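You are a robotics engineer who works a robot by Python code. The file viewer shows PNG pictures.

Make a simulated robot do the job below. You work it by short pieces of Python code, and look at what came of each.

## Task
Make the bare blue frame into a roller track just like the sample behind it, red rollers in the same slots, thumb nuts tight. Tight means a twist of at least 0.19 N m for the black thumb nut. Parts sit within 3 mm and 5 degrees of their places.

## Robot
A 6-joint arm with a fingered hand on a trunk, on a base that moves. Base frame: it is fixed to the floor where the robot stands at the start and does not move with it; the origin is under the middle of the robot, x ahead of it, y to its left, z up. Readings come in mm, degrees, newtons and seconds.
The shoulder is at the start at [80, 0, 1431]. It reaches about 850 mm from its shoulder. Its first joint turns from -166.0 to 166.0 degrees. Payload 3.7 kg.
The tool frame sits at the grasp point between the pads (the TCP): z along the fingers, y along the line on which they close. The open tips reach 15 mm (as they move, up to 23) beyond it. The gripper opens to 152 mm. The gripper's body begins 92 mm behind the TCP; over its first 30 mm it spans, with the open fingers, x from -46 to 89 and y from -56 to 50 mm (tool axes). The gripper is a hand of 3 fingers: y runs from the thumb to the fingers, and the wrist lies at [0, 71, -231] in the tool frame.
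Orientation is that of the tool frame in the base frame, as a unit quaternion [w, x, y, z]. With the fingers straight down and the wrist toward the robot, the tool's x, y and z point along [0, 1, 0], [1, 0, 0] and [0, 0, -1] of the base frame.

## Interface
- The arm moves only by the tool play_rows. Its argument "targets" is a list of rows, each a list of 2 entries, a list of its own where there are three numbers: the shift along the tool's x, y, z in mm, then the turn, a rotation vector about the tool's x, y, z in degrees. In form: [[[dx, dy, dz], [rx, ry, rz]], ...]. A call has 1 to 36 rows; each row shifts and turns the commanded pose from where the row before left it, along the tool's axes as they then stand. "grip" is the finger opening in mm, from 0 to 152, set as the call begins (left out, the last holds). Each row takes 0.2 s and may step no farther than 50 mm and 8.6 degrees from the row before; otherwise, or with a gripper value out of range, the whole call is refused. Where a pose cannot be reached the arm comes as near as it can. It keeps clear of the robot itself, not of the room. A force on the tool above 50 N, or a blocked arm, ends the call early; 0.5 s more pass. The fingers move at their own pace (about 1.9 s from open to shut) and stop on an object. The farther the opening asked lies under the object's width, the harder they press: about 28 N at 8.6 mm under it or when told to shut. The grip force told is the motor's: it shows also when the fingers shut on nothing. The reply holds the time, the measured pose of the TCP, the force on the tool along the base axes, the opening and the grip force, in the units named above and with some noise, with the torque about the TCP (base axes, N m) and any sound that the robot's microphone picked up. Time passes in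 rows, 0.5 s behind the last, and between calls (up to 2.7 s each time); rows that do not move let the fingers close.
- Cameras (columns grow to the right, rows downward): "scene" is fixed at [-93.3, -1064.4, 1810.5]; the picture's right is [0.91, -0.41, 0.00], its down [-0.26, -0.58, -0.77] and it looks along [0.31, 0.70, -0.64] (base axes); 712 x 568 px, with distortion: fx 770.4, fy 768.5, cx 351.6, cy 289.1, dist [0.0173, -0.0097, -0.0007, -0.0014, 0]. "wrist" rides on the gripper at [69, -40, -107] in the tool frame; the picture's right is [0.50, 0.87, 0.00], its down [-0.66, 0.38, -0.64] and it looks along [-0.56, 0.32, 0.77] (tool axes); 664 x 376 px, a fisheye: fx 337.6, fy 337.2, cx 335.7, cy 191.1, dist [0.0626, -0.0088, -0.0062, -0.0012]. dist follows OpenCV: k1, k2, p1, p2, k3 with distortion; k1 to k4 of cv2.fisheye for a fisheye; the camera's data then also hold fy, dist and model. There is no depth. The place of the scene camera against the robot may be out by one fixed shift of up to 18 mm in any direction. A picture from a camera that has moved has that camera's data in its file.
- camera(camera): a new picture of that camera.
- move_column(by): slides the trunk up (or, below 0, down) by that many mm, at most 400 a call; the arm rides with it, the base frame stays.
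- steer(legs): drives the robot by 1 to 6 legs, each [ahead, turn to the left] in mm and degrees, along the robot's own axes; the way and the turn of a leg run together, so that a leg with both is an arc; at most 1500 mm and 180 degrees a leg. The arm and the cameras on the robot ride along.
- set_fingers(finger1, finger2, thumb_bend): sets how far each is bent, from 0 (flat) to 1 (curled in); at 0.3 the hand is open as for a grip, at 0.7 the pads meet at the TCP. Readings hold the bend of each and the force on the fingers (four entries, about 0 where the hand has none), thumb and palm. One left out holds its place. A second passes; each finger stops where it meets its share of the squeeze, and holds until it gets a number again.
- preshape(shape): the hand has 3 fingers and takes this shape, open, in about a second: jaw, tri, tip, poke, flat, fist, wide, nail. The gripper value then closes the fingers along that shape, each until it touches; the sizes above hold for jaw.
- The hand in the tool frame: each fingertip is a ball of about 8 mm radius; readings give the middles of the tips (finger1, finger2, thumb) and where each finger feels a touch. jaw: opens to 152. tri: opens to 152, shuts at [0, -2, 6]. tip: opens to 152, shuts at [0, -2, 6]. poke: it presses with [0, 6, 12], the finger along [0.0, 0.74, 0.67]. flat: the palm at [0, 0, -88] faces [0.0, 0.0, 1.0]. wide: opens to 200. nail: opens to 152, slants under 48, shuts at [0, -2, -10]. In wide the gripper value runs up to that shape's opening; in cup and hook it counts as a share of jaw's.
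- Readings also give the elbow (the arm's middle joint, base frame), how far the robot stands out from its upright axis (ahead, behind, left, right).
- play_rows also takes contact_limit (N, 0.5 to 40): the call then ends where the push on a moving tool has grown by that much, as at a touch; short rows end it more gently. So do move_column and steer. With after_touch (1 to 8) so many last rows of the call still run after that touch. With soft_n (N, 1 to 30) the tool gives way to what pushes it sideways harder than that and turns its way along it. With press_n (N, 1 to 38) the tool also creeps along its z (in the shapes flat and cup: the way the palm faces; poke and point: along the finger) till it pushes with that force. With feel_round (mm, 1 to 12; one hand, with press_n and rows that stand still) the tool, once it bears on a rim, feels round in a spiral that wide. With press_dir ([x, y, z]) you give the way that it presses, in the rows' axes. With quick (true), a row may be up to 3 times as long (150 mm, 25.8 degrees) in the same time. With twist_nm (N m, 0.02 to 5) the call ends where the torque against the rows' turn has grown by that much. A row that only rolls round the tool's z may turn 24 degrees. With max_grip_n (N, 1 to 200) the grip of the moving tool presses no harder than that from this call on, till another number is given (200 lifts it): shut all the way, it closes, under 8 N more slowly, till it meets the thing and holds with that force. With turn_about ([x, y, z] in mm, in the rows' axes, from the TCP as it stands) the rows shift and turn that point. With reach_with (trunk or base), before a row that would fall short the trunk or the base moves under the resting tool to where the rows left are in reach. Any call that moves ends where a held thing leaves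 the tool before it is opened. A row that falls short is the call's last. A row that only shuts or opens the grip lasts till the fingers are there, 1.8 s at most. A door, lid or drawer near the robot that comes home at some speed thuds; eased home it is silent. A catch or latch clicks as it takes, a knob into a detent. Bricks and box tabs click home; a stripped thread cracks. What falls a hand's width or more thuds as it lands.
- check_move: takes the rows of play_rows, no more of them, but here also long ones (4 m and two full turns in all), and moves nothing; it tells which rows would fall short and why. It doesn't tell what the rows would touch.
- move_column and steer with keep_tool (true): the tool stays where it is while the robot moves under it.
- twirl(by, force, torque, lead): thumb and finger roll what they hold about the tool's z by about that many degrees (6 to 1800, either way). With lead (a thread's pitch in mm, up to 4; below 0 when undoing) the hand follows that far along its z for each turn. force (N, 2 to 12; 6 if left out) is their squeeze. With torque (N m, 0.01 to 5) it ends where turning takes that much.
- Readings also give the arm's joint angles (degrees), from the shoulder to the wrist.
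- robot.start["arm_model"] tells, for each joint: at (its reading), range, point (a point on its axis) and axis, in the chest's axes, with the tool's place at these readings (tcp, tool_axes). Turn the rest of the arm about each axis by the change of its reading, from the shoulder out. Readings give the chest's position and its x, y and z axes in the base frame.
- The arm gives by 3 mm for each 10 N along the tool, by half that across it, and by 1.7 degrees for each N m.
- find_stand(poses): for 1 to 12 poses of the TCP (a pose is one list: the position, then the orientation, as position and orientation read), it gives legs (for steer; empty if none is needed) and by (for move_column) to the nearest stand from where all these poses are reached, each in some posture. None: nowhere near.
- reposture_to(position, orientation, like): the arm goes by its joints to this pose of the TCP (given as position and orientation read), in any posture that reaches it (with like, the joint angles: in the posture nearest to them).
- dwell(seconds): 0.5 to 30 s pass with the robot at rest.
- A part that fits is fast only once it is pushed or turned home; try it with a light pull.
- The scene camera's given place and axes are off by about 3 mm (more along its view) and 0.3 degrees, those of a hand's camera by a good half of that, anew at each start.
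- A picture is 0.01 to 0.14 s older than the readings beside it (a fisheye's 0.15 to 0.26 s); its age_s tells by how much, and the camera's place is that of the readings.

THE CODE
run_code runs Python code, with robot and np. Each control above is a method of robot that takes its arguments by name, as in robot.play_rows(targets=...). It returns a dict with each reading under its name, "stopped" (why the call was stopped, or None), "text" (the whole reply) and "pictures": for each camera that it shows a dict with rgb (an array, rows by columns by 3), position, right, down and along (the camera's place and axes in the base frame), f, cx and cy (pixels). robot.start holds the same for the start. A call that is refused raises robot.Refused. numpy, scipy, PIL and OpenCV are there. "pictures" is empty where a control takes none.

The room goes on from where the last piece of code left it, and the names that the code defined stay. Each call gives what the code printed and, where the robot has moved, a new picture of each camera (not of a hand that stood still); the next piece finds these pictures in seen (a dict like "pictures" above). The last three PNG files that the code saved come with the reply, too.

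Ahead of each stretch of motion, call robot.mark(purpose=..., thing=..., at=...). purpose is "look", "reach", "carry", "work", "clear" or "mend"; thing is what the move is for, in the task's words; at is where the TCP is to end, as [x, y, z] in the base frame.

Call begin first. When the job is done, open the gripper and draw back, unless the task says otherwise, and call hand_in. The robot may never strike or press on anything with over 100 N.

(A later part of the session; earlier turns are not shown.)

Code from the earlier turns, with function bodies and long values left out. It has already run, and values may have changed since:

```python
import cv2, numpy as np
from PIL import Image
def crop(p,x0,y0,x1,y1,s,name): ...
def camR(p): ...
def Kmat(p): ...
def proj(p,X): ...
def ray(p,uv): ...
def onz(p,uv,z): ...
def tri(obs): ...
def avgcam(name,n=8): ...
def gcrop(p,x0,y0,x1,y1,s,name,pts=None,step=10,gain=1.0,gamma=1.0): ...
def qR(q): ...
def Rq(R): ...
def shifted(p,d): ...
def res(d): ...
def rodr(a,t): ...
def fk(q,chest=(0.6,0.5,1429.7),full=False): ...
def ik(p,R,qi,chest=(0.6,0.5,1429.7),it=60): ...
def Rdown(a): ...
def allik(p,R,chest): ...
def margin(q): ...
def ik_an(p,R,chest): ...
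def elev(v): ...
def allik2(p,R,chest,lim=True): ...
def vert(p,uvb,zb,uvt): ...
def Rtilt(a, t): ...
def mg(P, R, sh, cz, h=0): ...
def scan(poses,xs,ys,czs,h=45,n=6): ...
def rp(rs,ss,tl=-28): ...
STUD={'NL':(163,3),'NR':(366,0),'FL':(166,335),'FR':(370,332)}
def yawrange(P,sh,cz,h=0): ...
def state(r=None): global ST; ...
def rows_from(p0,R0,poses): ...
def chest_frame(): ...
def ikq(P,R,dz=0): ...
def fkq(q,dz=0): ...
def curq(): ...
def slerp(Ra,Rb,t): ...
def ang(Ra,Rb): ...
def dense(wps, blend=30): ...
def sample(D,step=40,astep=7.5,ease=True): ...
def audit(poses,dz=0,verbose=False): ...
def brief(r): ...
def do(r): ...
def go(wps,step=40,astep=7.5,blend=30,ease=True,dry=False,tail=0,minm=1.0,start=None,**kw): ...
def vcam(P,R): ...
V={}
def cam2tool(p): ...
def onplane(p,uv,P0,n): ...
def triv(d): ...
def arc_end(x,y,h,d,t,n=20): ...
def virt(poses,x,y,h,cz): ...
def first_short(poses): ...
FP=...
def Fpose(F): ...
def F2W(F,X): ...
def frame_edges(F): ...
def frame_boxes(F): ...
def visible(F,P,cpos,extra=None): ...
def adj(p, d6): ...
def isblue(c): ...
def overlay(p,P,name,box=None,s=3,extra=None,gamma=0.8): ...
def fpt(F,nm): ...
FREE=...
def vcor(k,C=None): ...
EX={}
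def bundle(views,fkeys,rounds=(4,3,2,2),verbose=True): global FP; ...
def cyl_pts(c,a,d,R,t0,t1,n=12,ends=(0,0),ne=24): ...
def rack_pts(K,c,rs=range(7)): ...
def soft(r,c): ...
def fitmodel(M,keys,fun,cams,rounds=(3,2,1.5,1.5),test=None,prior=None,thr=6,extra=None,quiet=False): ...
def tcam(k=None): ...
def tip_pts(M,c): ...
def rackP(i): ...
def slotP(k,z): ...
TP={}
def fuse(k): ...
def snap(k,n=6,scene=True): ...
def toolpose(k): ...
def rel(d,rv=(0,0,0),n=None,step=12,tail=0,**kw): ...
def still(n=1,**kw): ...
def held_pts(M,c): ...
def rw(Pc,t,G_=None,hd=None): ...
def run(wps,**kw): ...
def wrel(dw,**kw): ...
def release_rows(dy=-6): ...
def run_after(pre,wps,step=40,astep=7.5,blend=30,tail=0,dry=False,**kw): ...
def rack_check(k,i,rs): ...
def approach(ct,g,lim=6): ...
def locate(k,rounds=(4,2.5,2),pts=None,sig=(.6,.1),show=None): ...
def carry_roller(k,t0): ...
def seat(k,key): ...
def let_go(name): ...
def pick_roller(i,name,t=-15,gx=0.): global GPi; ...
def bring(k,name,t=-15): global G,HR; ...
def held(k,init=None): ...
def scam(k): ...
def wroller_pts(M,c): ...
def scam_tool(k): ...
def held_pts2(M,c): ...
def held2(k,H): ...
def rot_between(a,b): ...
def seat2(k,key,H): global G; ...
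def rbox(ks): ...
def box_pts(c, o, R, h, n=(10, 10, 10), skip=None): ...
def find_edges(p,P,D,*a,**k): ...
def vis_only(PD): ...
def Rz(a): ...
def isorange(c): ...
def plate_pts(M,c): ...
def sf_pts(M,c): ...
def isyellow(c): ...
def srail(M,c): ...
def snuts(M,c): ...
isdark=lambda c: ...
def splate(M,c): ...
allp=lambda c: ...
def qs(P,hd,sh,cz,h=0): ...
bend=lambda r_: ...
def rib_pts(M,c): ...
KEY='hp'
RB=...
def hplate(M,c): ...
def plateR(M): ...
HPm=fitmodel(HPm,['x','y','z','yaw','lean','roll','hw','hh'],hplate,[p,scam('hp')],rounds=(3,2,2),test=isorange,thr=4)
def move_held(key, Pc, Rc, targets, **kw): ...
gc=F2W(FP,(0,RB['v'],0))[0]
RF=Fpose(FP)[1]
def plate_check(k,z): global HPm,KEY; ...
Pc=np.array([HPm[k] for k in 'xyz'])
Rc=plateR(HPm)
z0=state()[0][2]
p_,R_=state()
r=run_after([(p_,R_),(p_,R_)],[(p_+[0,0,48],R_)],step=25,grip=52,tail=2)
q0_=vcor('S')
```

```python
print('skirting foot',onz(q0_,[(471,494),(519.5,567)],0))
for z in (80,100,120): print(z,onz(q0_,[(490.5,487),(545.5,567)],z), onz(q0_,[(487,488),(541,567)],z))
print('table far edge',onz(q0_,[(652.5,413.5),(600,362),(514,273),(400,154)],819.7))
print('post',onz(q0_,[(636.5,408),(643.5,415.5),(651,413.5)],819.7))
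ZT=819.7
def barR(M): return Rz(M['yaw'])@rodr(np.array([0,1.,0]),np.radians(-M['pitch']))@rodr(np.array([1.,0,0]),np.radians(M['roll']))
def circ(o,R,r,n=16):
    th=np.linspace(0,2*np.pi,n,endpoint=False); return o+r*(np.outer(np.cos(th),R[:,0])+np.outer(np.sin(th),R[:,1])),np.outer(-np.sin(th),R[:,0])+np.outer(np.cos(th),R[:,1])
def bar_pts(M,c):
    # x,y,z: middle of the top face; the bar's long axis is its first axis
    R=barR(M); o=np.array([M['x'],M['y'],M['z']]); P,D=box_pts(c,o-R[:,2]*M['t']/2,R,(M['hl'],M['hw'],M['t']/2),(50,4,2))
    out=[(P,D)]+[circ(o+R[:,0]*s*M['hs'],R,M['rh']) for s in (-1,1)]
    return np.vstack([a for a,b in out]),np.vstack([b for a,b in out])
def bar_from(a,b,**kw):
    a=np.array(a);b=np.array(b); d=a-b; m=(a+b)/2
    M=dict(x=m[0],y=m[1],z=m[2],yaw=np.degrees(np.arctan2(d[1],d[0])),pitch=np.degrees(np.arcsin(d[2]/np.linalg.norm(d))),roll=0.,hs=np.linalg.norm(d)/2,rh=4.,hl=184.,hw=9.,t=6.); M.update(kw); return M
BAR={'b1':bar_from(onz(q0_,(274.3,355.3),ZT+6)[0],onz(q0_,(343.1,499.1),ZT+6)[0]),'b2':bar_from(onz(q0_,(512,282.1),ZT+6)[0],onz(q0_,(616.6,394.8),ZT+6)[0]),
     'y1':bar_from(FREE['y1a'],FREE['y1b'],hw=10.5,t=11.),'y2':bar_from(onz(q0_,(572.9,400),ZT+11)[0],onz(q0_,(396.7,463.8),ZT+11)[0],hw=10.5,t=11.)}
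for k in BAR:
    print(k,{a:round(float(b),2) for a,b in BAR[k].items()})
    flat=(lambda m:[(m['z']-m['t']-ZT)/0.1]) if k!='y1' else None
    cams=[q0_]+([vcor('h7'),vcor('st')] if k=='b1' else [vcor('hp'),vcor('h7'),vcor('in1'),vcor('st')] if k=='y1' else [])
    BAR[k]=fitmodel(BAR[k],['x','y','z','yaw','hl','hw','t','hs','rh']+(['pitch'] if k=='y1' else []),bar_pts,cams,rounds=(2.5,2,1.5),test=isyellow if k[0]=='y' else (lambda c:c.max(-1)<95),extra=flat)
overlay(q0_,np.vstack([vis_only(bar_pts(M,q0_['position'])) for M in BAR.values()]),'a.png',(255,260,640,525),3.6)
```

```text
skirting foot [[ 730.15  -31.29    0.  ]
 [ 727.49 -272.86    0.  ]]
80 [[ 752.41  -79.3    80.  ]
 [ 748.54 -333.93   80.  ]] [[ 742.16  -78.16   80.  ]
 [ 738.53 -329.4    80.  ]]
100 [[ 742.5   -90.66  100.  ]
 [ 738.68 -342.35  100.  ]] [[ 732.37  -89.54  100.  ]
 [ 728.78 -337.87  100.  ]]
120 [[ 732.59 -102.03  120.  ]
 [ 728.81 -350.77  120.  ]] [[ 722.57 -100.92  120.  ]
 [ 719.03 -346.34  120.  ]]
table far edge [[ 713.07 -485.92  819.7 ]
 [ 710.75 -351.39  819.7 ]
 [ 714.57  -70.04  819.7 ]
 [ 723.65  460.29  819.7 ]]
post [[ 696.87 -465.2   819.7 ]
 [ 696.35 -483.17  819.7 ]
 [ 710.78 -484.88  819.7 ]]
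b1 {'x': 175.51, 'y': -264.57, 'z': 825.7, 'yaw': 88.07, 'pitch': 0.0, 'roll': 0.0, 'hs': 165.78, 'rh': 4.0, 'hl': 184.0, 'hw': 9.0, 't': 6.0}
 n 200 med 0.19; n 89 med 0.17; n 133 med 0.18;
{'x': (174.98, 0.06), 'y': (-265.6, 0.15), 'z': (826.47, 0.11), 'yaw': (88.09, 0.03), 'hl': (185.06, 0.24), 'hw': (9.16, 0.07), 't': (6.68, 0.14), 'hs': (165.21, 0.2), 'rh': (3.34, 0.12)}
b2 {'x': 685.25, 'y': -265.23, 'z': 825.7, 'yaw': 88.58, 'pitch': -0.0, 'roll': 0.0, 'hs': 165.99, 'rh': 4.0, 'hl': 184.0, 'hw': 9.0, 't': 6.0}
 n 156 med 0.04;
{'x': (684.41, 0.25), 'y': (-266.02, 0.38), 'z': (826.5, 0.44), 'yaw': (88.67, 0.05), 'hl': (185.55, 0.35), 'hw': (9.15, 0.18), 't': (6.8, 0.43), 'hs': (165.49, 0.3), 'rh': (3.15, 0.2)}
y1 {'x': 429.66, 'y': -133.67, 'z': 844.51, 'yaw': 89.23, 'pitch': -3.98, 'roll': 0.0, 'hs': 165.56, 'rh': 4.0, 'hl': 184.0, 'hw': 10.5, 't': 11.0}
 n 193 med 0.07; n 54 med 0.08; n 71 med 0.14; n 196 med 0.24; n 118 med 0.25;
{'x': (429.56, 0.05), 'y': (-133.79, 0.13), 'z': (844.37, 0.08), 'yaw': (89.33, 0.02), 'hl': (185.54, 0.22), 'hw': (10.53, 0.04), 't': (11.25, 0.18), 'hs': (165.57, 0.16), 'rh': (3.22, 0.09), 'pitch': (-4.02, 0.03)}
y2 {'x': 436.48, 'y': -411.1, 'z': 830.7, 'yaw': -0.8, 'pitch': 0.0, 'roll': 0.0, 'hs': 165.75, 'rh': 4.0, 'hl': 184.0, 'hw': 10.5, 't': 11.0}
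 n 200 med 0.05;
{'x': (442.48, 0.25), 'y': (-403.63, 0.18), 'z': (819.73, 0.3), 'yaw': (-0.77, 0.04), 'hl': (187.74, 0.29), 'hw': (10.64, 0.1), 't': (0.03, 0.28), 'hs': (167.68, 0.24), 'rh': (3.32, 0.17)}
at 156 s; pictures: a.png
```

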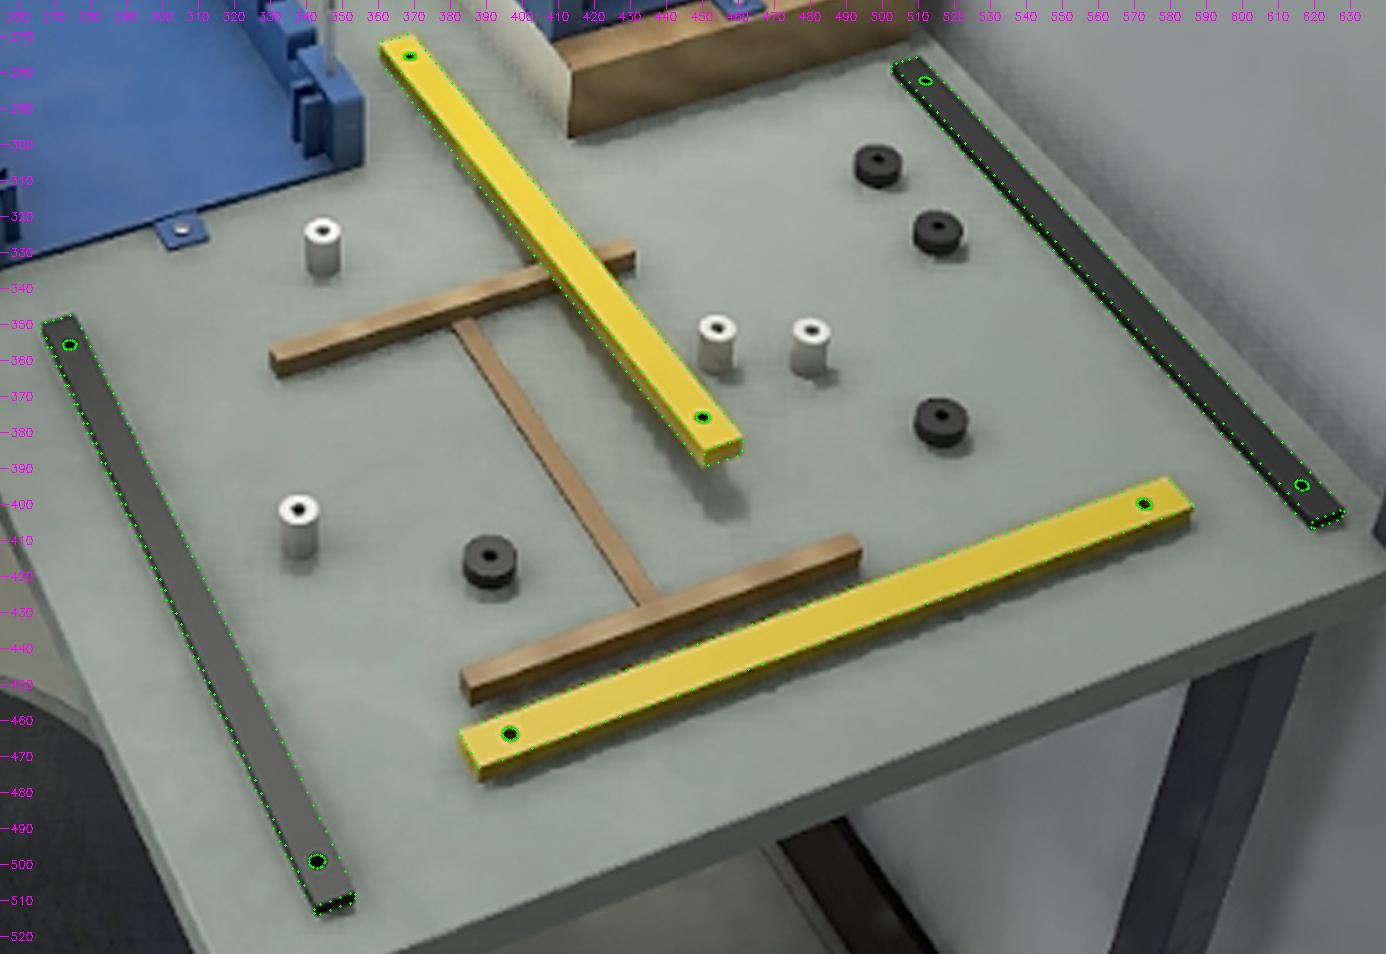

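```python
print({k:fpt(FP,'t'+k).round(1).tolist() for k in STUD})
for d in (240,280,320,360):
    sh=(93-0.545*d,245-0.839*d); print('L',d,np.round(sh))
    for nm,P,hd,cz in [('b1',(175,-266,833),238,1465),('b1 up',(175,-266,945),238,1465),('L240',(166,162,946),239.3,1465),('L240 low',(166,162,880),239.3,1465),('y1',(430,-134,850),239,1465),('y1',(430,-134,850),239,1400),('FL',(168,327,900),270,1465),('NL',(164,-2,900),240,1465),('s1',(323,-93,842),240,1465),('n1',(308,-316,835),220,1465),('n1',(308,-316,835),220,1400)]:
        print('    ',nm,cz,qs(P,hd,sh,cz,57))
    print('   yaw ranges',{k:yawrange((*STUD[k],935),sh,1465,57) for k in ('NL','FL')})
for sh in [(130,50),(130,0),(130,-60),(90,0),(90,-60),(170,0),(170,-60),(170,60)]:
    print('K',sh,'b2 cz',max([cz for cz in range(1100,1480,10) if mg((679,-266,833),Rdown(118.7),sh,cz)[0]>0],default=0),'R120',qs((368,160,946),119.3,sh,1478),'R180',qs((368,160,946),179.3,sh,1478),'y2 cz',max([cz for cz in range(1100,1480,10) if mg((436,-411,833),Rdown(90),sh,cz)[0]>0],default=0),{k:yawrange((*STUD[k],935),sh,1478) for k in ('NR','FR','FL')})
print(onz(q0_,[(0,567),(0,400),(80,567)],0), onz(q0_,[(386,456),(494,417),(382.5,446)],[ZT][0]))
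gcrop(V['h7'],330,90,664,376,3.5,'a.png',gamma=0.5,step=20)
```

```text
{'NL': [163.7, -2.1, 929.1], 'NR': [366.5, -4.7, 929.1], 'FL': [168.0, 327.1, 929.1], 'FR': [370.8, 324.4, 929.1]}
L 240 [-38.  44.]
     b1 1465 [122, 23, 52, 33, -98, 55]
     b1 up 1465 [122, 19, 83, 39, -120, 72]
     L240 1465 [38, -20, 127, 25, -76, 140]
     L240 low 1465 [38, -20, 113, 28, -63, 134]
     y1 1465 None
     y1 1400 [86, 38, 43, 40, -82, 86]
     FL 1465 [11, 0, 100, 28, -70, 133]
     NL 1465 [90, -17, 115, 40, -98, 93]
     s1 1465 [88, 16, 65, 40, -84, 83]
     n1 1465 None
     n1 1400 [111, 43, 30, 41, -80, 76]
   yaw ranges {'NL': 80, 'FL': 90}
L 280 [-60.  10.]
     b1 1465 [117, 18, 60, 35, -98, 61]
     b1 up 1465 [117, 16, 88, 40, -118, 78]
     L240 1465 [31, -14, 123, 22, -75, 147]
     L240 low 1465 [31, -15, 109, 24, -62, 141]
     y1 1465 None
     y1 1400 [81, 40, 40, 41, -78, 89]
     FL 1465 [10, 6, 92, 28, -69, 134]
     NL 1465 [78, -16, 115, 39, -91, 102]
     s1 1465 [82, 17, 64, 41, -80, 88]
     n1 1465 None
     n1 1400 [107, 38, 41, 41, -81, 83]
   yaw ranges {'NL': 80, 'FL': 90}
L 320 [-81. -23.]
     b1 1465 [111, 15, 65, 37, -96, 66]
     b1 up 1465 [111, 13, 92, 41, -116, 83]
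     L240 1465 [26, -8, 118, 19, -74, 152]
     L240 low 1465 [26, -9, 104, 21, -60, 147]
     y1 1465 None
     y1 1400 [77, 43, 34, 41, -73, 90]
     FL 1465 [9, 13, 82, 28, -66, 134]
     NL 1465 [68, -14, 113, 38, -85, 110]
     s1 1465 [76, 18, 62, 41, -76, 92]
     n1 1465 None
     n1 1400 [102, 35, 47, 41, -80, 88]
   yaw ranges {'NL': 80, 'FL': 110}
L 360 [-103.  -57.]
     b1 1465 [105, 12, 68, 38, -93, 72]
     b1 up 1465 [105, 11, 95, 42, -113, 88]
     L240 1465 [23, -2, 111, 17, -73, 155]
     L240 low 1465 [23, -3, 98, 19, -59, 150]
     y1 1465 None
     y1 1400 [72, 50, 19, 44, -64, 87]
     FL 1465 [8, 20, 71, 28, -63, 132]
     NL 1465 [59, -11, 110, 35, -80, 118]
     s1 1465 [71, 21, 58, 41, -71, 95]
     n1 1465 None
     n1 1400 [97, 33, 51, 40, -79, 93]
   yaw ranges {'NL': 80, 'FL': 120}
K (130, 50) b2 cz 1250 R120 [-40, -5, 112, -42, -110, -93] R180 [-34, -16, 122, -22, -72, -145] y2 cz 1410 {'NR': 90, 'FR': 100, 'FL': 90}
K (130, 0) b2 cz 1300 R120 [-47, 1, 105, -42, -114, -87] R180 [-44, -11, 117, -28, -77, -136] y2 cz 1460 {'NR': 90, 'FR': 100, 'FL': 90}
K (130, -60) b2 cz 1340 R120 [-54, 9, 96, -41, -117, -80] R180 [-53, -3, 110, -32, -82, -129] y2 cz 1470 {'NR': 80, 'FR': 140, 'FL': 100}
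K (90, 0) b2 cz 1190 R120 [-42, 5, 100, -42, -110, -90] R180 [-38, -6, 112, -24, -75, -142] y2 cz 1420 {'NR': 90, 'FR': 120, 'FL': 90}
K (90, -60) b2 cz 1250 R120 [-49, 13, 90, -41, -112, -83] R180 [-47, 1, 105, -29, -78, -134] y2 cz 1470 {'NR': 90, 'FR': 110, 'FL': 110}
K (170, 0) b2 cz 1370 R120 [-54, -3, 110, -42, -118, -82] R180 [-52, -15, 121, -31, -80, -129] y2 cz 1470 {'NR': 80, 'FR': 100, 'FL': 90}
K (170, -60) b2 cz 1410 R120 [-60, 5, 100, -40, -121, -76] R180 [-60, -7, 114, -34, -85, -123] y2 cz 1470 {'NR': 90, 'FR': 120, 'FL': 100}
K (170, 60) b2 cz 1330 R120 [-45, -11, 117, -42, -112, -89] R180 [-38, -23, 126, -25, -72, -140] y2 cz 1430 {'NR': 90, 'FR': 90, 'FL': 90}
[[-476.87  276.85    0.  ]
 [-423.49  876.92    0.  ]
 [-292.53  192.25    0.  ]] [[ 266.41 -380.8   819.7 ]
 [ 466.79 -382.8   819.7 ]
 [ 270.17 -360.54  819.7 ]]
at 156 s; pictures: a.png
```

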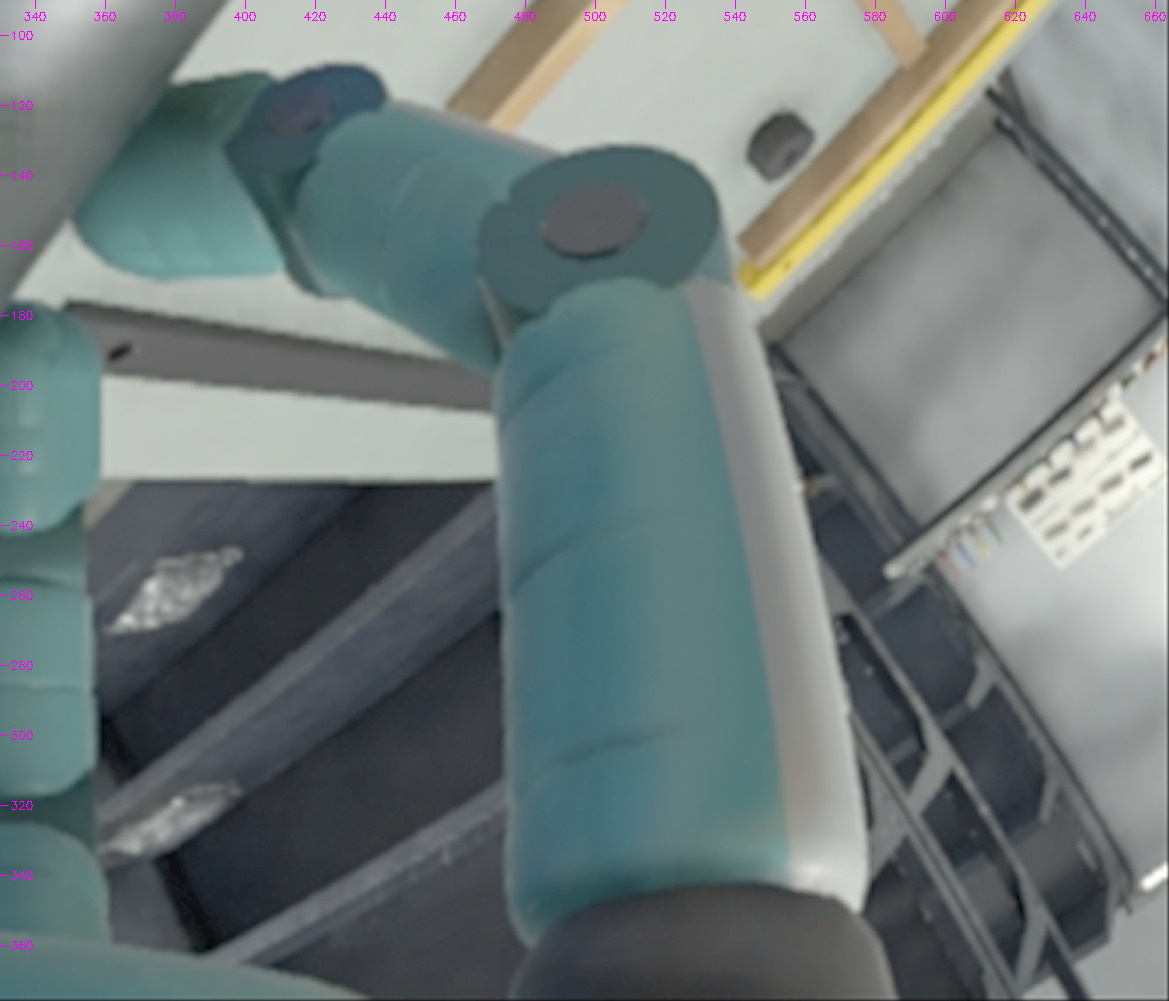

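```python
print(onz(vcor('h7'),[(366,228),(356,240)],0),onz(vcor('in1'),[(235,333),(268,312)],0))
print(tri([(vcor('h7'),(380,259)),(vcor('in1'),(259,352))]))
# floor map from the hand pictures
def floormap(ks,x0=-1500,x1=700,y0=-1500,y1=700,res=4.):
    xs=np.arange(x0,x1,res); ys=np.arange(y1,y0,-res); X,Y=np.meshgrid(xs,ys); P=np.c_[X.ravel(),Y.ravel(),np.zeros(X.size)]; out=[]
    for k in ks:
        p=vcor(k); uv=proj(p,P).astype(np.float32); ok=((P-p['position'])@camR(p)[2])>0; uv[~ok]=-1
        im=cv2.remap(p['rgb'],uv[:,0].reshape(X.shape),uv[:,1].reshape(X.shape),cv2.INTER_LINEAR); im=(255*(im/255.)**0.7).astype(np.uint8)
        for c in ((-125,-88),(49,180)): cv2.circle(im,(int((c[0]-x0)/res),int((y1-c[1])/res)),int(268/res),(255,0,0),1)
        out.append(im)
    return np.hstack(out)
Image.fromarray(np.vstack([floormap(['st','st2']),floormap(['in1','h7'])])).save('a.png')
```

```text
[[ -997.59 -1439.45     0.  ]
 [-1136.71 -1448.15     0.  ]] [[-1200.42 -1409.68     0.  ]
 [ -820.28 -1365.92     0.  ]]
(array([-1126.03, -1568.71,   166.93]), [array([-0.5, -0.8]), array([0.2, 0.8])])
at 156 s; pictures: a.png
```

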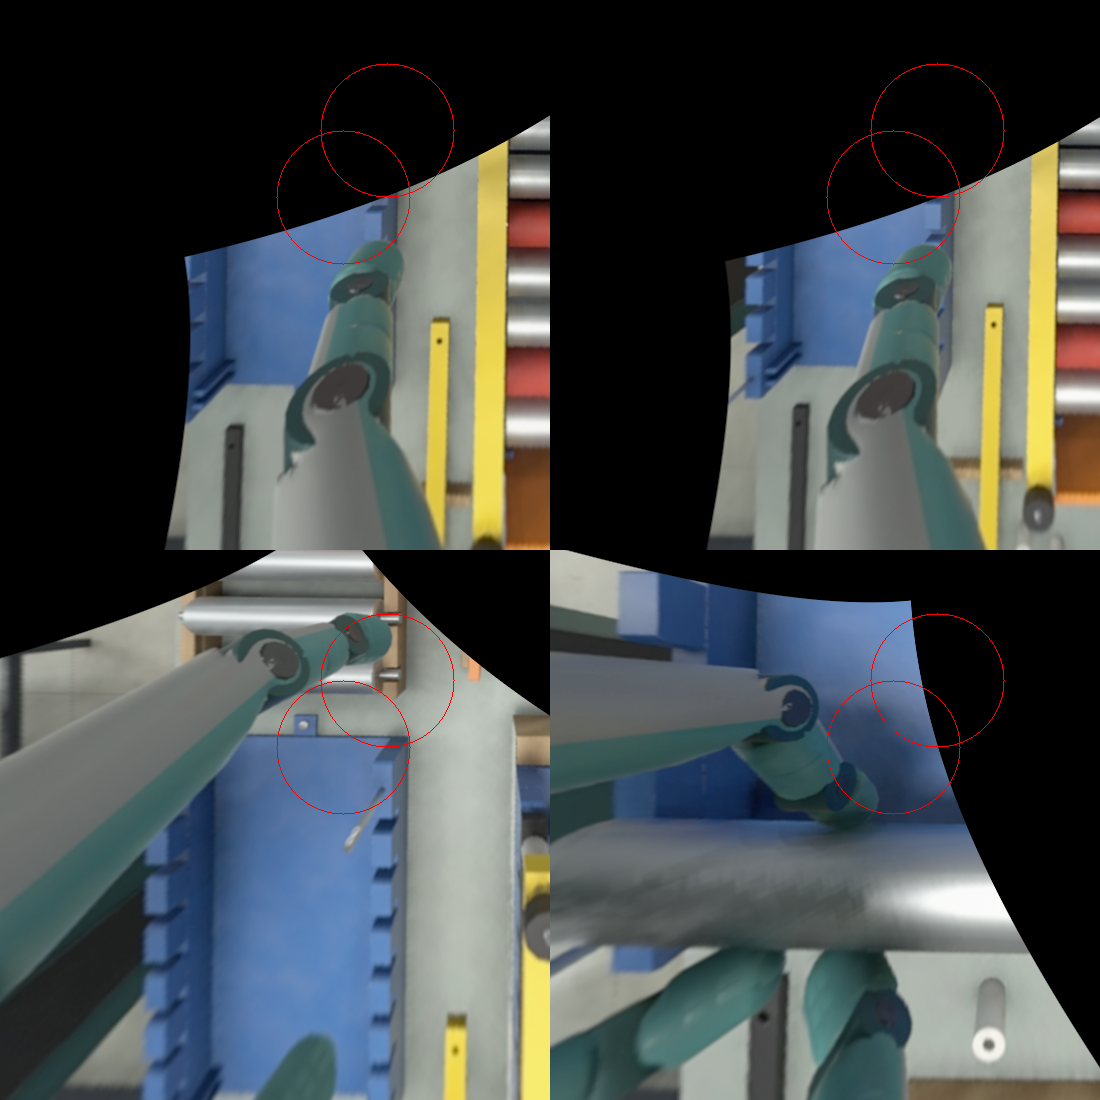

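```python
B=BAR['b1']; Hb=B['yaw']+150; Pb=np.array([B['x'],B['y'],ZT+14])
robot.mark(purpose='reach',thing='near black strip',at=Pb.tolist())
r=do(robot.steer(legs=[[-300,0]])); print(r['robot x, y, heading'],r['joint angles'])
p_,R_=state()
wps=[((p_+Pb+[0,0,70])/2,Rdown(195)),(Pb+[0,0,42],Rdown(Hb))]
go(wps,dry=2)
```

```text
t 158.6 stop None | p [101.7, -255.8, 950.4] hd -210.50 z [-0.035, -0.052, -0.998] | F [1.6, -0.2, -0.1] M [-0.03, 0.02, -0.03] | w 51.9 gf 0.0 [0.0, 0.0, 0.1, 0.0, 0.0, 0.0] | cz 1467.0
[-114.5, -75.4, 57.1] [116.6, -9.1, 0.0, 119.4, 16.3, -73.6, 150.2]
[ 104. -256.  949.] tilt 3 [117.  -9. 118.  18. -74. 147.]
[ 108. -257.  947.] tilt 3 [118.  -8. 117.  22. -76. 142.]
[ 114. -257.  943.] tilt 2 [119.  -6. 115.  27. -79. 135.]
[ 120. -258.  939.] tilt 2 [120.  -4. 112.  31. -82. 128.]
[ 125. -259.  935.] tilt 1 [120.  -2. 109.  34. -85. 121.]
[ 131. -260.  930.] tilt 1 [120.  -0. 106.  37. -89. 115.]
[ 138. -261.  924.] tilt 0 [120.   2. 102.  39. -92. 109.]
[ 144. -261.  918.] tilt 0 [119.   4.  98.  40. -95. 103.]
[ 150. -262.  910.] tilt 0 [119.   6.  94.  41. -98.  96.]
[ 156. -263.  902.] tilt 0 [ 118.    8.   89.   41. -100.   90.]
[ 162. -264.  893.] tilt 0 [ 117.   10.   84.   40. -102.   83.]
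[ 169. -265.  885.] tilt 0 [ 116.   13.   79.   39. -104.   76.]
[ 173. -265.  879.] tilt 0 [ 115.   15.   75.   38. -105.   72.]
[ 175. -266.  876.] tilt 0 [ 114.   15.   73.   37. -105.   69.]
rows 14 audit (10.1, 7.4, 1124)
at 159 s; pictures: scene, wrist
```

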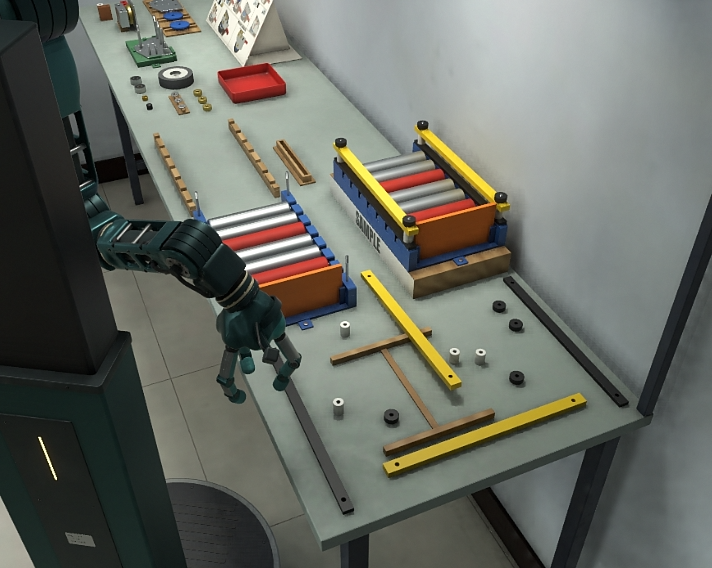

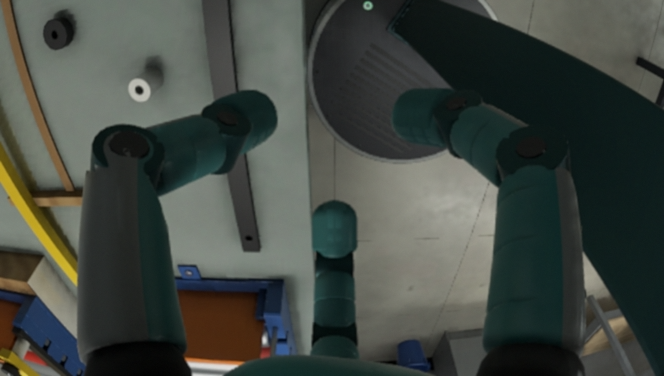

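```python
r=run(wps,grip=68,blend=60)
r=do(robot.steer(legs=[[0,-35]],keep_tool=True)); print(r['robot x, y, heading'],r['joint angles'])
r=do(robot.dwell(seconds=0.5)); snap('pb1'); print(r['fingertips'])
def bar_check(k,M,keys=('x','y','yaw'),test=None,img='a.png',cams=None,**kw):
    p=vcor(k); M=fitmodel(M,list(keys),bar_pts,cams or [p],test=test,**{'rounds':(7,4,2,2),**kw})
    overlay(p,vis_only(bar_pts(M,p['position'])),img,(0,0,664,376),2,extra=M['_ed'][0][1],gamma=0.6); return M
isblk=lambda c:c.max(-1)<100
B1=bar_check('pb1',BAR['b1'],('x','y','yaw','t','z','hw','hl','hs','rh'),isblk,extra=lambda m:[(m['z']-m['t']-ZT)/0.3,(m['hw']-9.05)/0.1]); print(TP['pb1'][0])
```

```text
rows 14 audit (10.1, 7.4, 1124)
t 161.7 stop None | p [175.2, -268.2, 874.6] hd -121.69 z [0.004, 0.001, -1.0] | F [-0.1, -0.9, -0.6] M [0.0, 0.0, 0.0] | w 68.2 gf 0.0 [0.0, 0.0, 0.0, 0.0, 0.1, 0.1] | cz 1465.2
t 167.4 stop None | p [175.3, -267.7, 875.7] hd -121.80 z [0.003, -0.005, -1.0] | F [0.4, 0.0, 0.0] M [-0.02, 0.0, 0.01] | w 68.2 gf 0.0 [0.1, 0.0, 0.0, 0.0, 0.0, 0.0] | cz 1465.2
[-116.0, -71.9, 22.4] [79.9, 6.5, 0.0, 85.9, 37.4, -108.0, 70.9]
t 167.9 stop None | p [175.5, -267.7, 875.8] hd -121.80 z [0.003, -0.005, -1.0] | F [-0.4, -0.4, -0.4] M [0.01, -0.01, 0.0] | w 68.2 gf 0.0 [0.0, 0.1, 0.1, 0.0, 0.0, 0.0] | cz 1465.2
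pb1 cam-read [0.04 1.46 0.04] [-0.08 -0.01 -0.07]
[[37.4, 21.3, 7.1], [-37.1, 21.5, 5.9], [0.7, -42.5, 5.9]]
 n 130 med 0.05;
{'x': (175.81, 0.15), 'y': (-264.23, 0.1), 'yaw': (88.06, 0.02), 't': (7.09, 0.17), 'z': (826.74, 0.32), 'hw': (8.96, 0.05), 'hl': (186.02, 0.42), 'hs': (166.23, 0.36), 'rh': (3.3, 0.08)}
[ 175.52 -266.97  875.82]
at 168 s; pictures: scene, wrist, a.png
```

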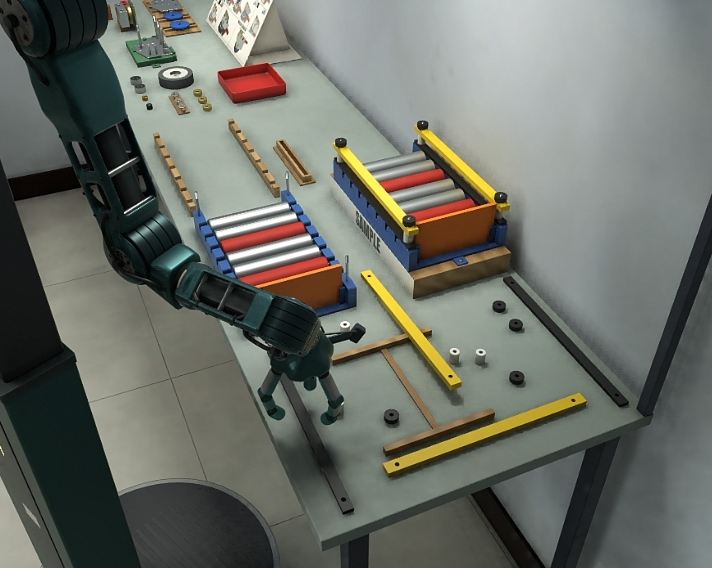

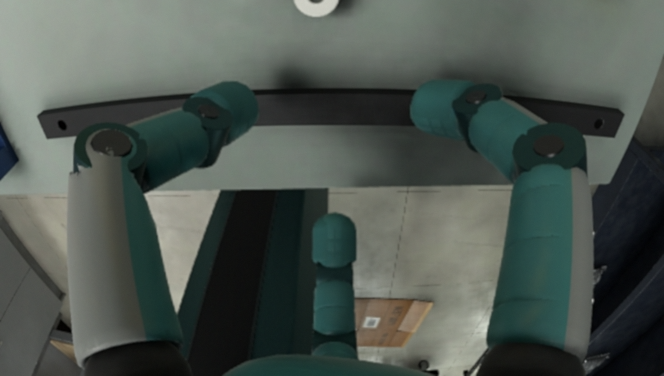

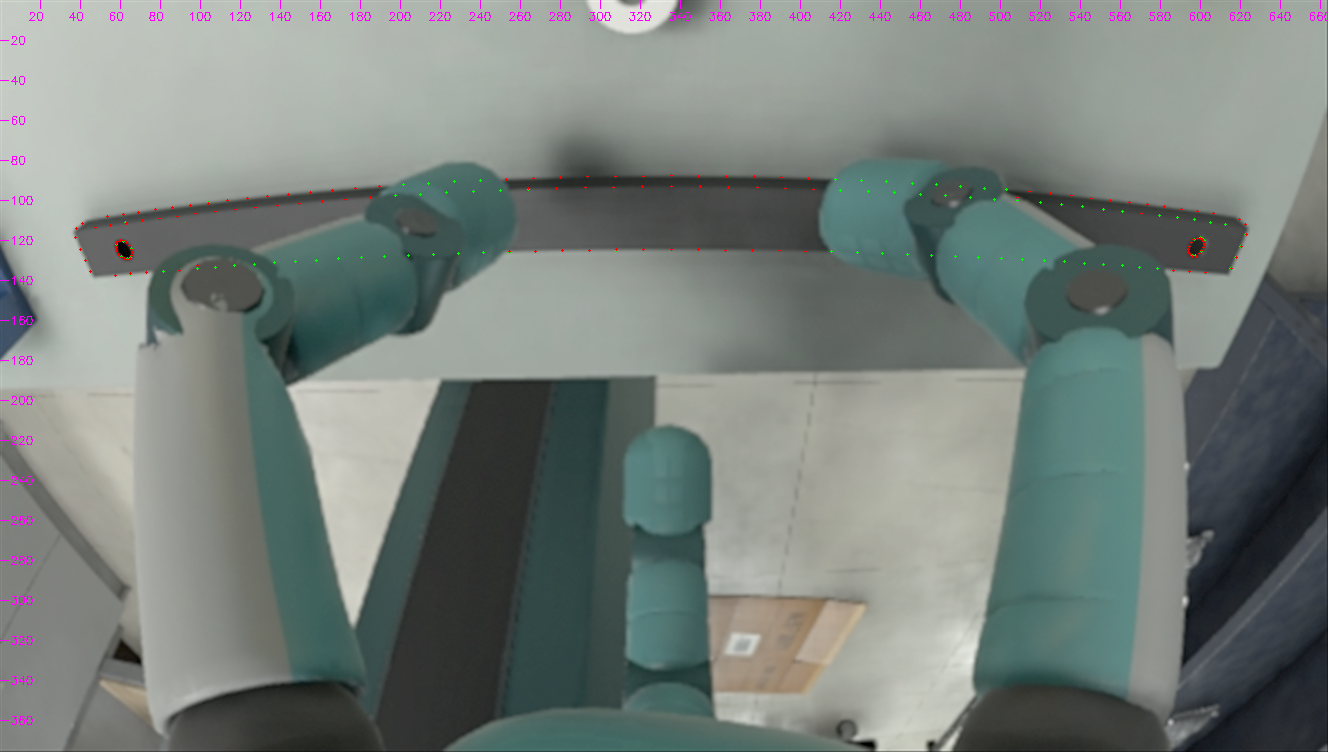

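```python
p_,R_=TP['pb1']; Rt=Rdown(B1['yaw']+150); xy=[B1['x'],B1['y']]
rows=rows_from(p_,R_,[(np.array(xy+[z]),Rt) for z in (860,848,839,834,829)])
r=do(robot.play_rows(targets=rows,contact_limit=4,max_grip_n=20)); print(r['fingertips'],r.get('touch'))
r=still(3,press_n=5); print(r['fingertips'],r.get('touch'),r.get('mean force'))
```

```text
t 170.5 stop stopped in row 5: the force on the tool changed by as much as was asked; the commanded pose now lies on the row's line, as far along as the tool got | p [175.8, -264.6, 836.1] hd -121.80 z [0.001, -0.004, -1.0] | F [-1.0, 0.4, 0.0] M [-0.01, 0.02, 0.04] | w 68.0 gf 0.0 [0.1, 0.4, 0.0, 0.0, 0.0, 0.1] | cz 1465.1
[[37.4, 21.3, 7.1], [-37.1, 21.5, 5.9], [0.7, -42.5, 5.9]] [None, [-38.9, 17.8, 15.9], None]
t 171.2 stop None | p [175.3, -264.1, 835.8] hd -121.80 z [0.002, -0.007, -1.0] | F [-0.4, 1.1, 5.6] M [-0.05, 0.09, -0.02] | w 68.3 gf 0.1 [2.3, 3.4, 0.0, 0.0, 0.0, 0.0] | cz 1465.2
[[37.4, 21.3, 7.1], [-37.1, 21.5, 5.9], [0.7, -42.5, 5.9]] [[37.6, 21.3, 15.8], [-37.7, 18.9, 15.2], None] [0.04, 0.29, 4.11]
at 171 s; pictures: scene, wrist
```

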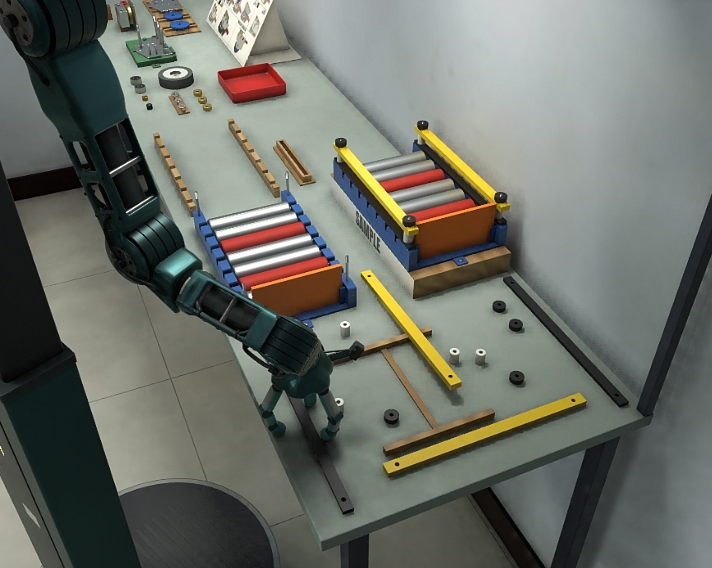

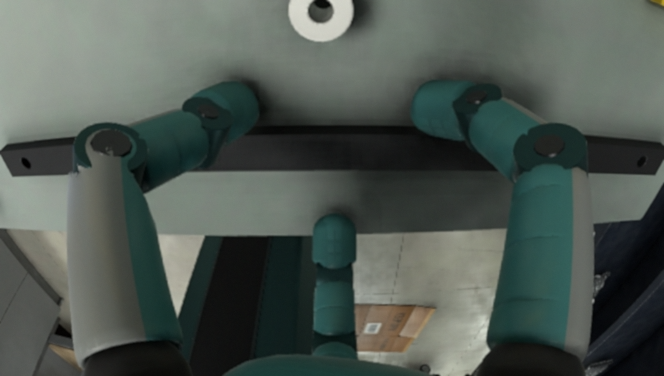

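```python
r=do(robot.set_fingers(finger1=0.582,finger2=0.8,thumb_bend=0.582)); print(r['bend'],r['fingertips'],r.get('touch'))
r=do(robot.dwell(seconds=1.5)); print(r['bend'],r['fingertips'],r.get('touch'))
```

```text
t 172.1 stop None | p [174.0, -263.9, 837.1] hd -121.80 z [-0.014, 0.002, -1.0] | F [-2.6, 0.0, 10.7] M [0.01, 0.45, 0.01] | w 40.8 gf 5.2 [0.0, 9.9, 0.0, 0.1, 0.0, 0.0] | cz 1465.2
[0.57, 0.53, 0.58] [[29.1, 16.9, 6.0], [-35.3, 20.3, 8.0], [-0.4, -31.4, 5.9]] [None, [-35.6, 20.9, 16.5], None]
t 173.6 stop None | p [173.9, -263.9, 837.2] hd -121.80 z [-0.014, 0.002, -1.0] | F [-3.2, -1.1, 9.3] M [-0.01, 0.44, -0.01] | w 40.8 gf 4.8 [0.1, 9.7, 0.1, 0.1, 0.2, 0.0] | cz 1465.4
[0.57, 0.53, 0.58] [[29.1, 16.9, 6.0], [-35.3, 20.3, 8.0], [-0.4, -31.4, 5.9]] [None, [-34.8, 20.9, 17.4], None]
at 174 s; pictures: scene, wrist
```

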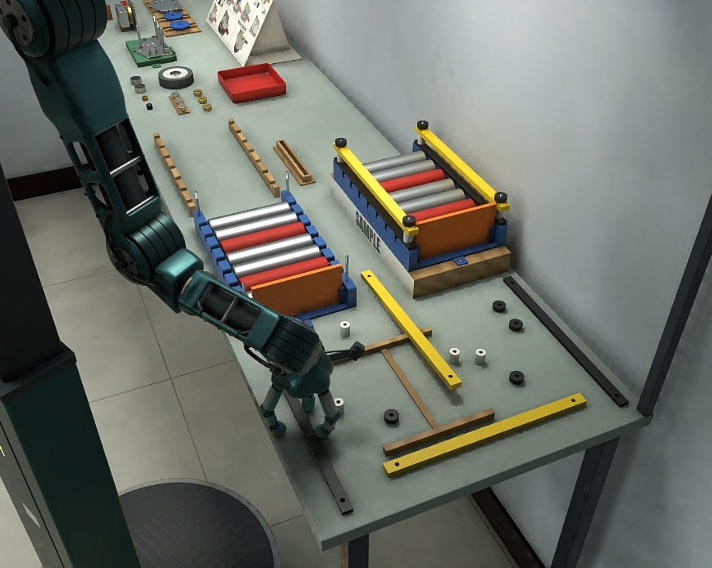

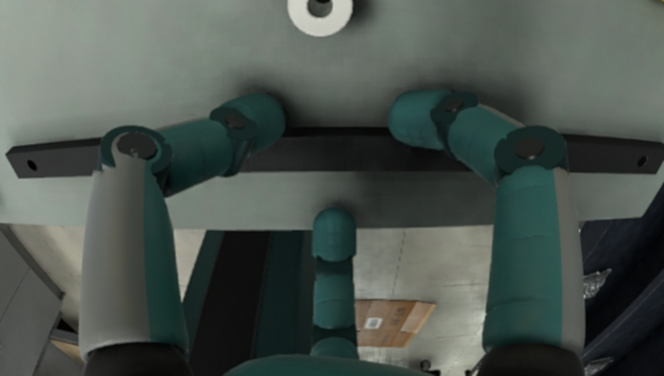

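```python
robot.mark(purpose='mend',thing='near black strip',at=[175.8,-264.3,836.6])
r=do(robot.set_fingers(finger2=0.525)); print(r['bend'],r['fingertips'],r.get('touch'))
r=rel((0,0,-2.2),tail=2); print(r['fingertips'],r.get('touch'),r.get('mean force'))
```

```text
t 174.9 stop None | p [174.5, -265.7, 835.8] hd -122.05 z [0.001, -0.004, -1.0] | F [-0.6, -0.9, 6.4] M [-0.08, 0.18, 0.1] | w 39.5 gf 3.8 [1.9, 5.4, 0.0, 0.0, 0.0, 0.0] | cz 1464.9
[0.57, 0.53, 0.58] [[28.1, 15.9, 6.6], [-36.7, 20.2, 5.4], [-0.4, -31.4, 5.9]] [[26.8, 16.2, 16.4], [-35.4, 19.9, 15.7], None]
t 175.7 stop stopped in row 2: the held thing left the tool; the commanded pose is now the measured one | p [174.7, -265.5, 836.3] hd -121.80 z [-0.002, -0.001, -1.0] | F [0.7, 1.0, -0.2] M [-0.01, -0.03, 0.0] | w 37.1 gf 0.7 [0.2, 0.0, 0.1, 0.0, 0.1, 0.1] | cz 1466.5
[[25.0, 15.5, 5.7], [-39.8, 23.2, 5.3], [-0.4, -31.4, 5.9]] None None
at 176 s; pictures: scene, wrist
```

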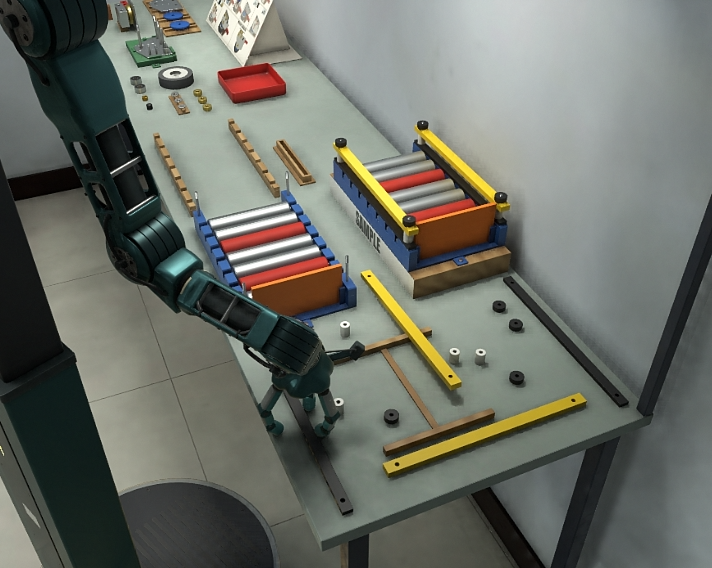

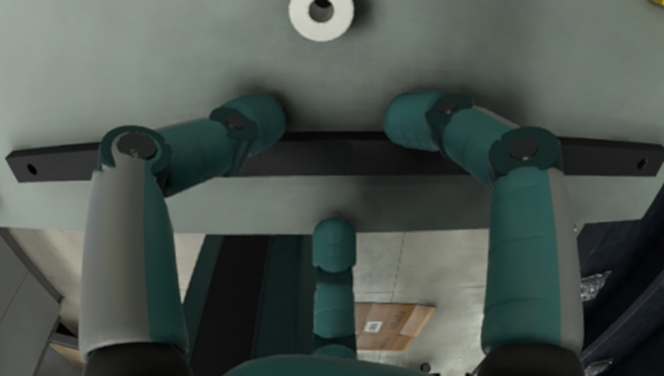

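```python
robot.mark(purpose='reach',thing='near black strip',at=[175.8,-264.3,836.3])
r=do(robot.set_fingers(finger1=0.582,finger2=0.8,thumb_bend=0.582)); print(r['bend'],r['fingertips'],r.get('touch'))
r=do(robot.dwell(seconds=1.5)); print(r['bend'],r['fingertips'],r.get('touch'))
```

```text
t 177.0 stop None | p [176.4, -263.9, 836.6] hd -121.80 z [-0.001, -0.002, -1.0] | F [-0.2, 0.0, 0.7] M [-0.01, 0.0, -0.02] | w 39.1 gf 3.5 [1.8, 3.9, 0.0, 0.0, 1.6, 0.0] | cz 1466.5
[0.58, 0.7, 0.58] [[26.4, 16.1, 6.5], [-11.0, 6.1, 0.3], [-0.4, -31.4, 5.9]] [[21.0, 19.3, 9.4], [-7.9, 4.8, 8.4], [-6.1, -27.2, 9.2]]
t 178.5 stop None | p [176.4, -263.9, 837.1] hd -121.94 z [-0.001, -0.002, -1.0] | F [1.1, -0.9, 2.1] M [0.06, -0.01, -0.04] | w 39.4 gf 5.7 [1.6, 5.6, 0.1, 0.0, 4.0, 0.1] | cz 1466.5
[0.58, 0.7, 0.59] [[26.4, 16.1, 6.5], [-9.8, 6.0, 2.0], [0.2, -30.8, 6.5]] [[21.9, 19.0, 9.2], [-6.6, 2.7, 9.5], [-4.6, -28.1, 8.3]]
at 179 s; pictures: scene, wrist
```

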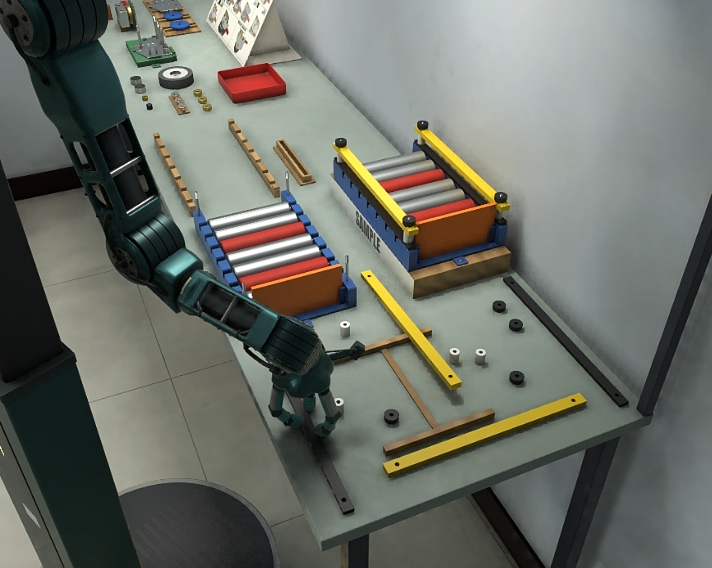

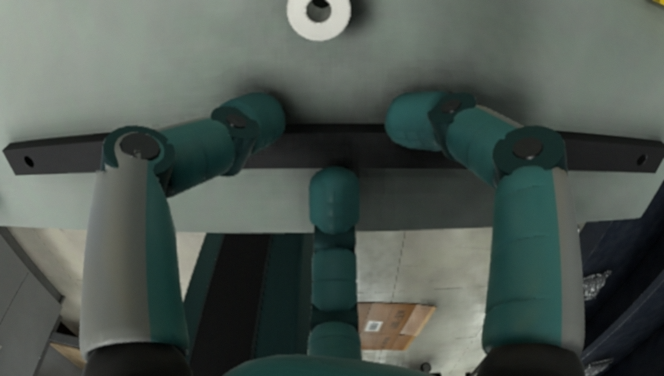

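```python
robot.mark(purpose='mend',thing='near black strip',at=[175.8,-264.3,856.])
r=do(robot.play_rows(targets=[[[0,0,0],[0,0,0]],[[0,0,-4],[0,0,0]],[[0,0,-8],[0,0,0]],[[0,0,-8],[0,0,0]]],grip=66))
r=do(robot.preshape(shape='nail')); print(r['fingertips'])
r=still(1,grip=48); print(r['fingertips'],r['bend'])
r=still(2); print(r['fingertips'],r['bend']); snap('pb1n')
B1.update(hs=165.3,hl=185.,t=7.,z=ZT+7.3)
B1=bar_check('pb1n',B1,('x','y','yaw','z'),isblk,rounds=(10,6,3,2)); print(TP['pb1n'][0])
```

```text
t 180.7 stop None | p [175.0, -265.0, 857.1] hd -121.80 z [-0.001, -0.002, -1.0] | F [-0.5, 0.6, 0.8] M [0.0, -0.01, -0.01] | w 65.5 gf 0.0 [0.1, 0.1, 0.0, 0.0, 0.1, 0.1] | cz 1466.5
t 181.6 stop None | p [175.2, -265.4, 857.1] hd -121.80 z [-0.001, -0.002, -1.0] | F [-0.2, 0.5, -0.5] M [0.0, -0.03, -0.01] | w 142.3 gf 0.0 [0.0, 0.0, 0.0, 0.0, 0.0, 0.0] | cz 1466.5
[[71.8, 42.2, 7.2], [-71.8, 42.6, 7.5], [-0.6, -82.8, 6.1]]
t 184.2 stop None | p [175.2, -265.4, 857.0] hd -121.80 z [-0.001, -0.002, -1.0] | F [-0.3, 0.2, 0.5] M [0.0, 0.0, -0.01] | w 48.8 gf 0.1 [0.1, 0.1, 0.0, 0.1, 0.0, 0.0] | cz 1466.5
[[27.0, 17.3, -10.3], [-27.5, 15.8, -10.1], [0.0, -33.5, -8.1]] [0.62, 0.62, 0.48]
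t 184.7 stop None | p [175.2, -265.4, 857.0] hd -121.80 z [-0.001, -0.002, -1.0] | F [-0.8, 0.3, -0.2] M [0.01, -0.04, -0.03] | w 48.4 gf 0.0 [0.1, 0.0, 0.0, 0.0, 0.1, 0.0] | cz 1466.5
[[27.8, 16.1, -10.6], [-27.5, 15.8, -10.1], [0.0, -32.6, -10.1]] [0.62, 0.62, 0.48]
pb1n cam-read [-0.   -0.04 -0.79] [-0.21 -0.18  0.22]
 n 110 med 0.15;
{'x': (174.58, 0.06), 'y': (-265.29, 0.1), 'yaw': (88.02, 0.02), 'z': (827.66, 0.08)}
[ 175.2  -265.42  856.6 ]
at 185 s; pictures: scene, wrist, a.png
```

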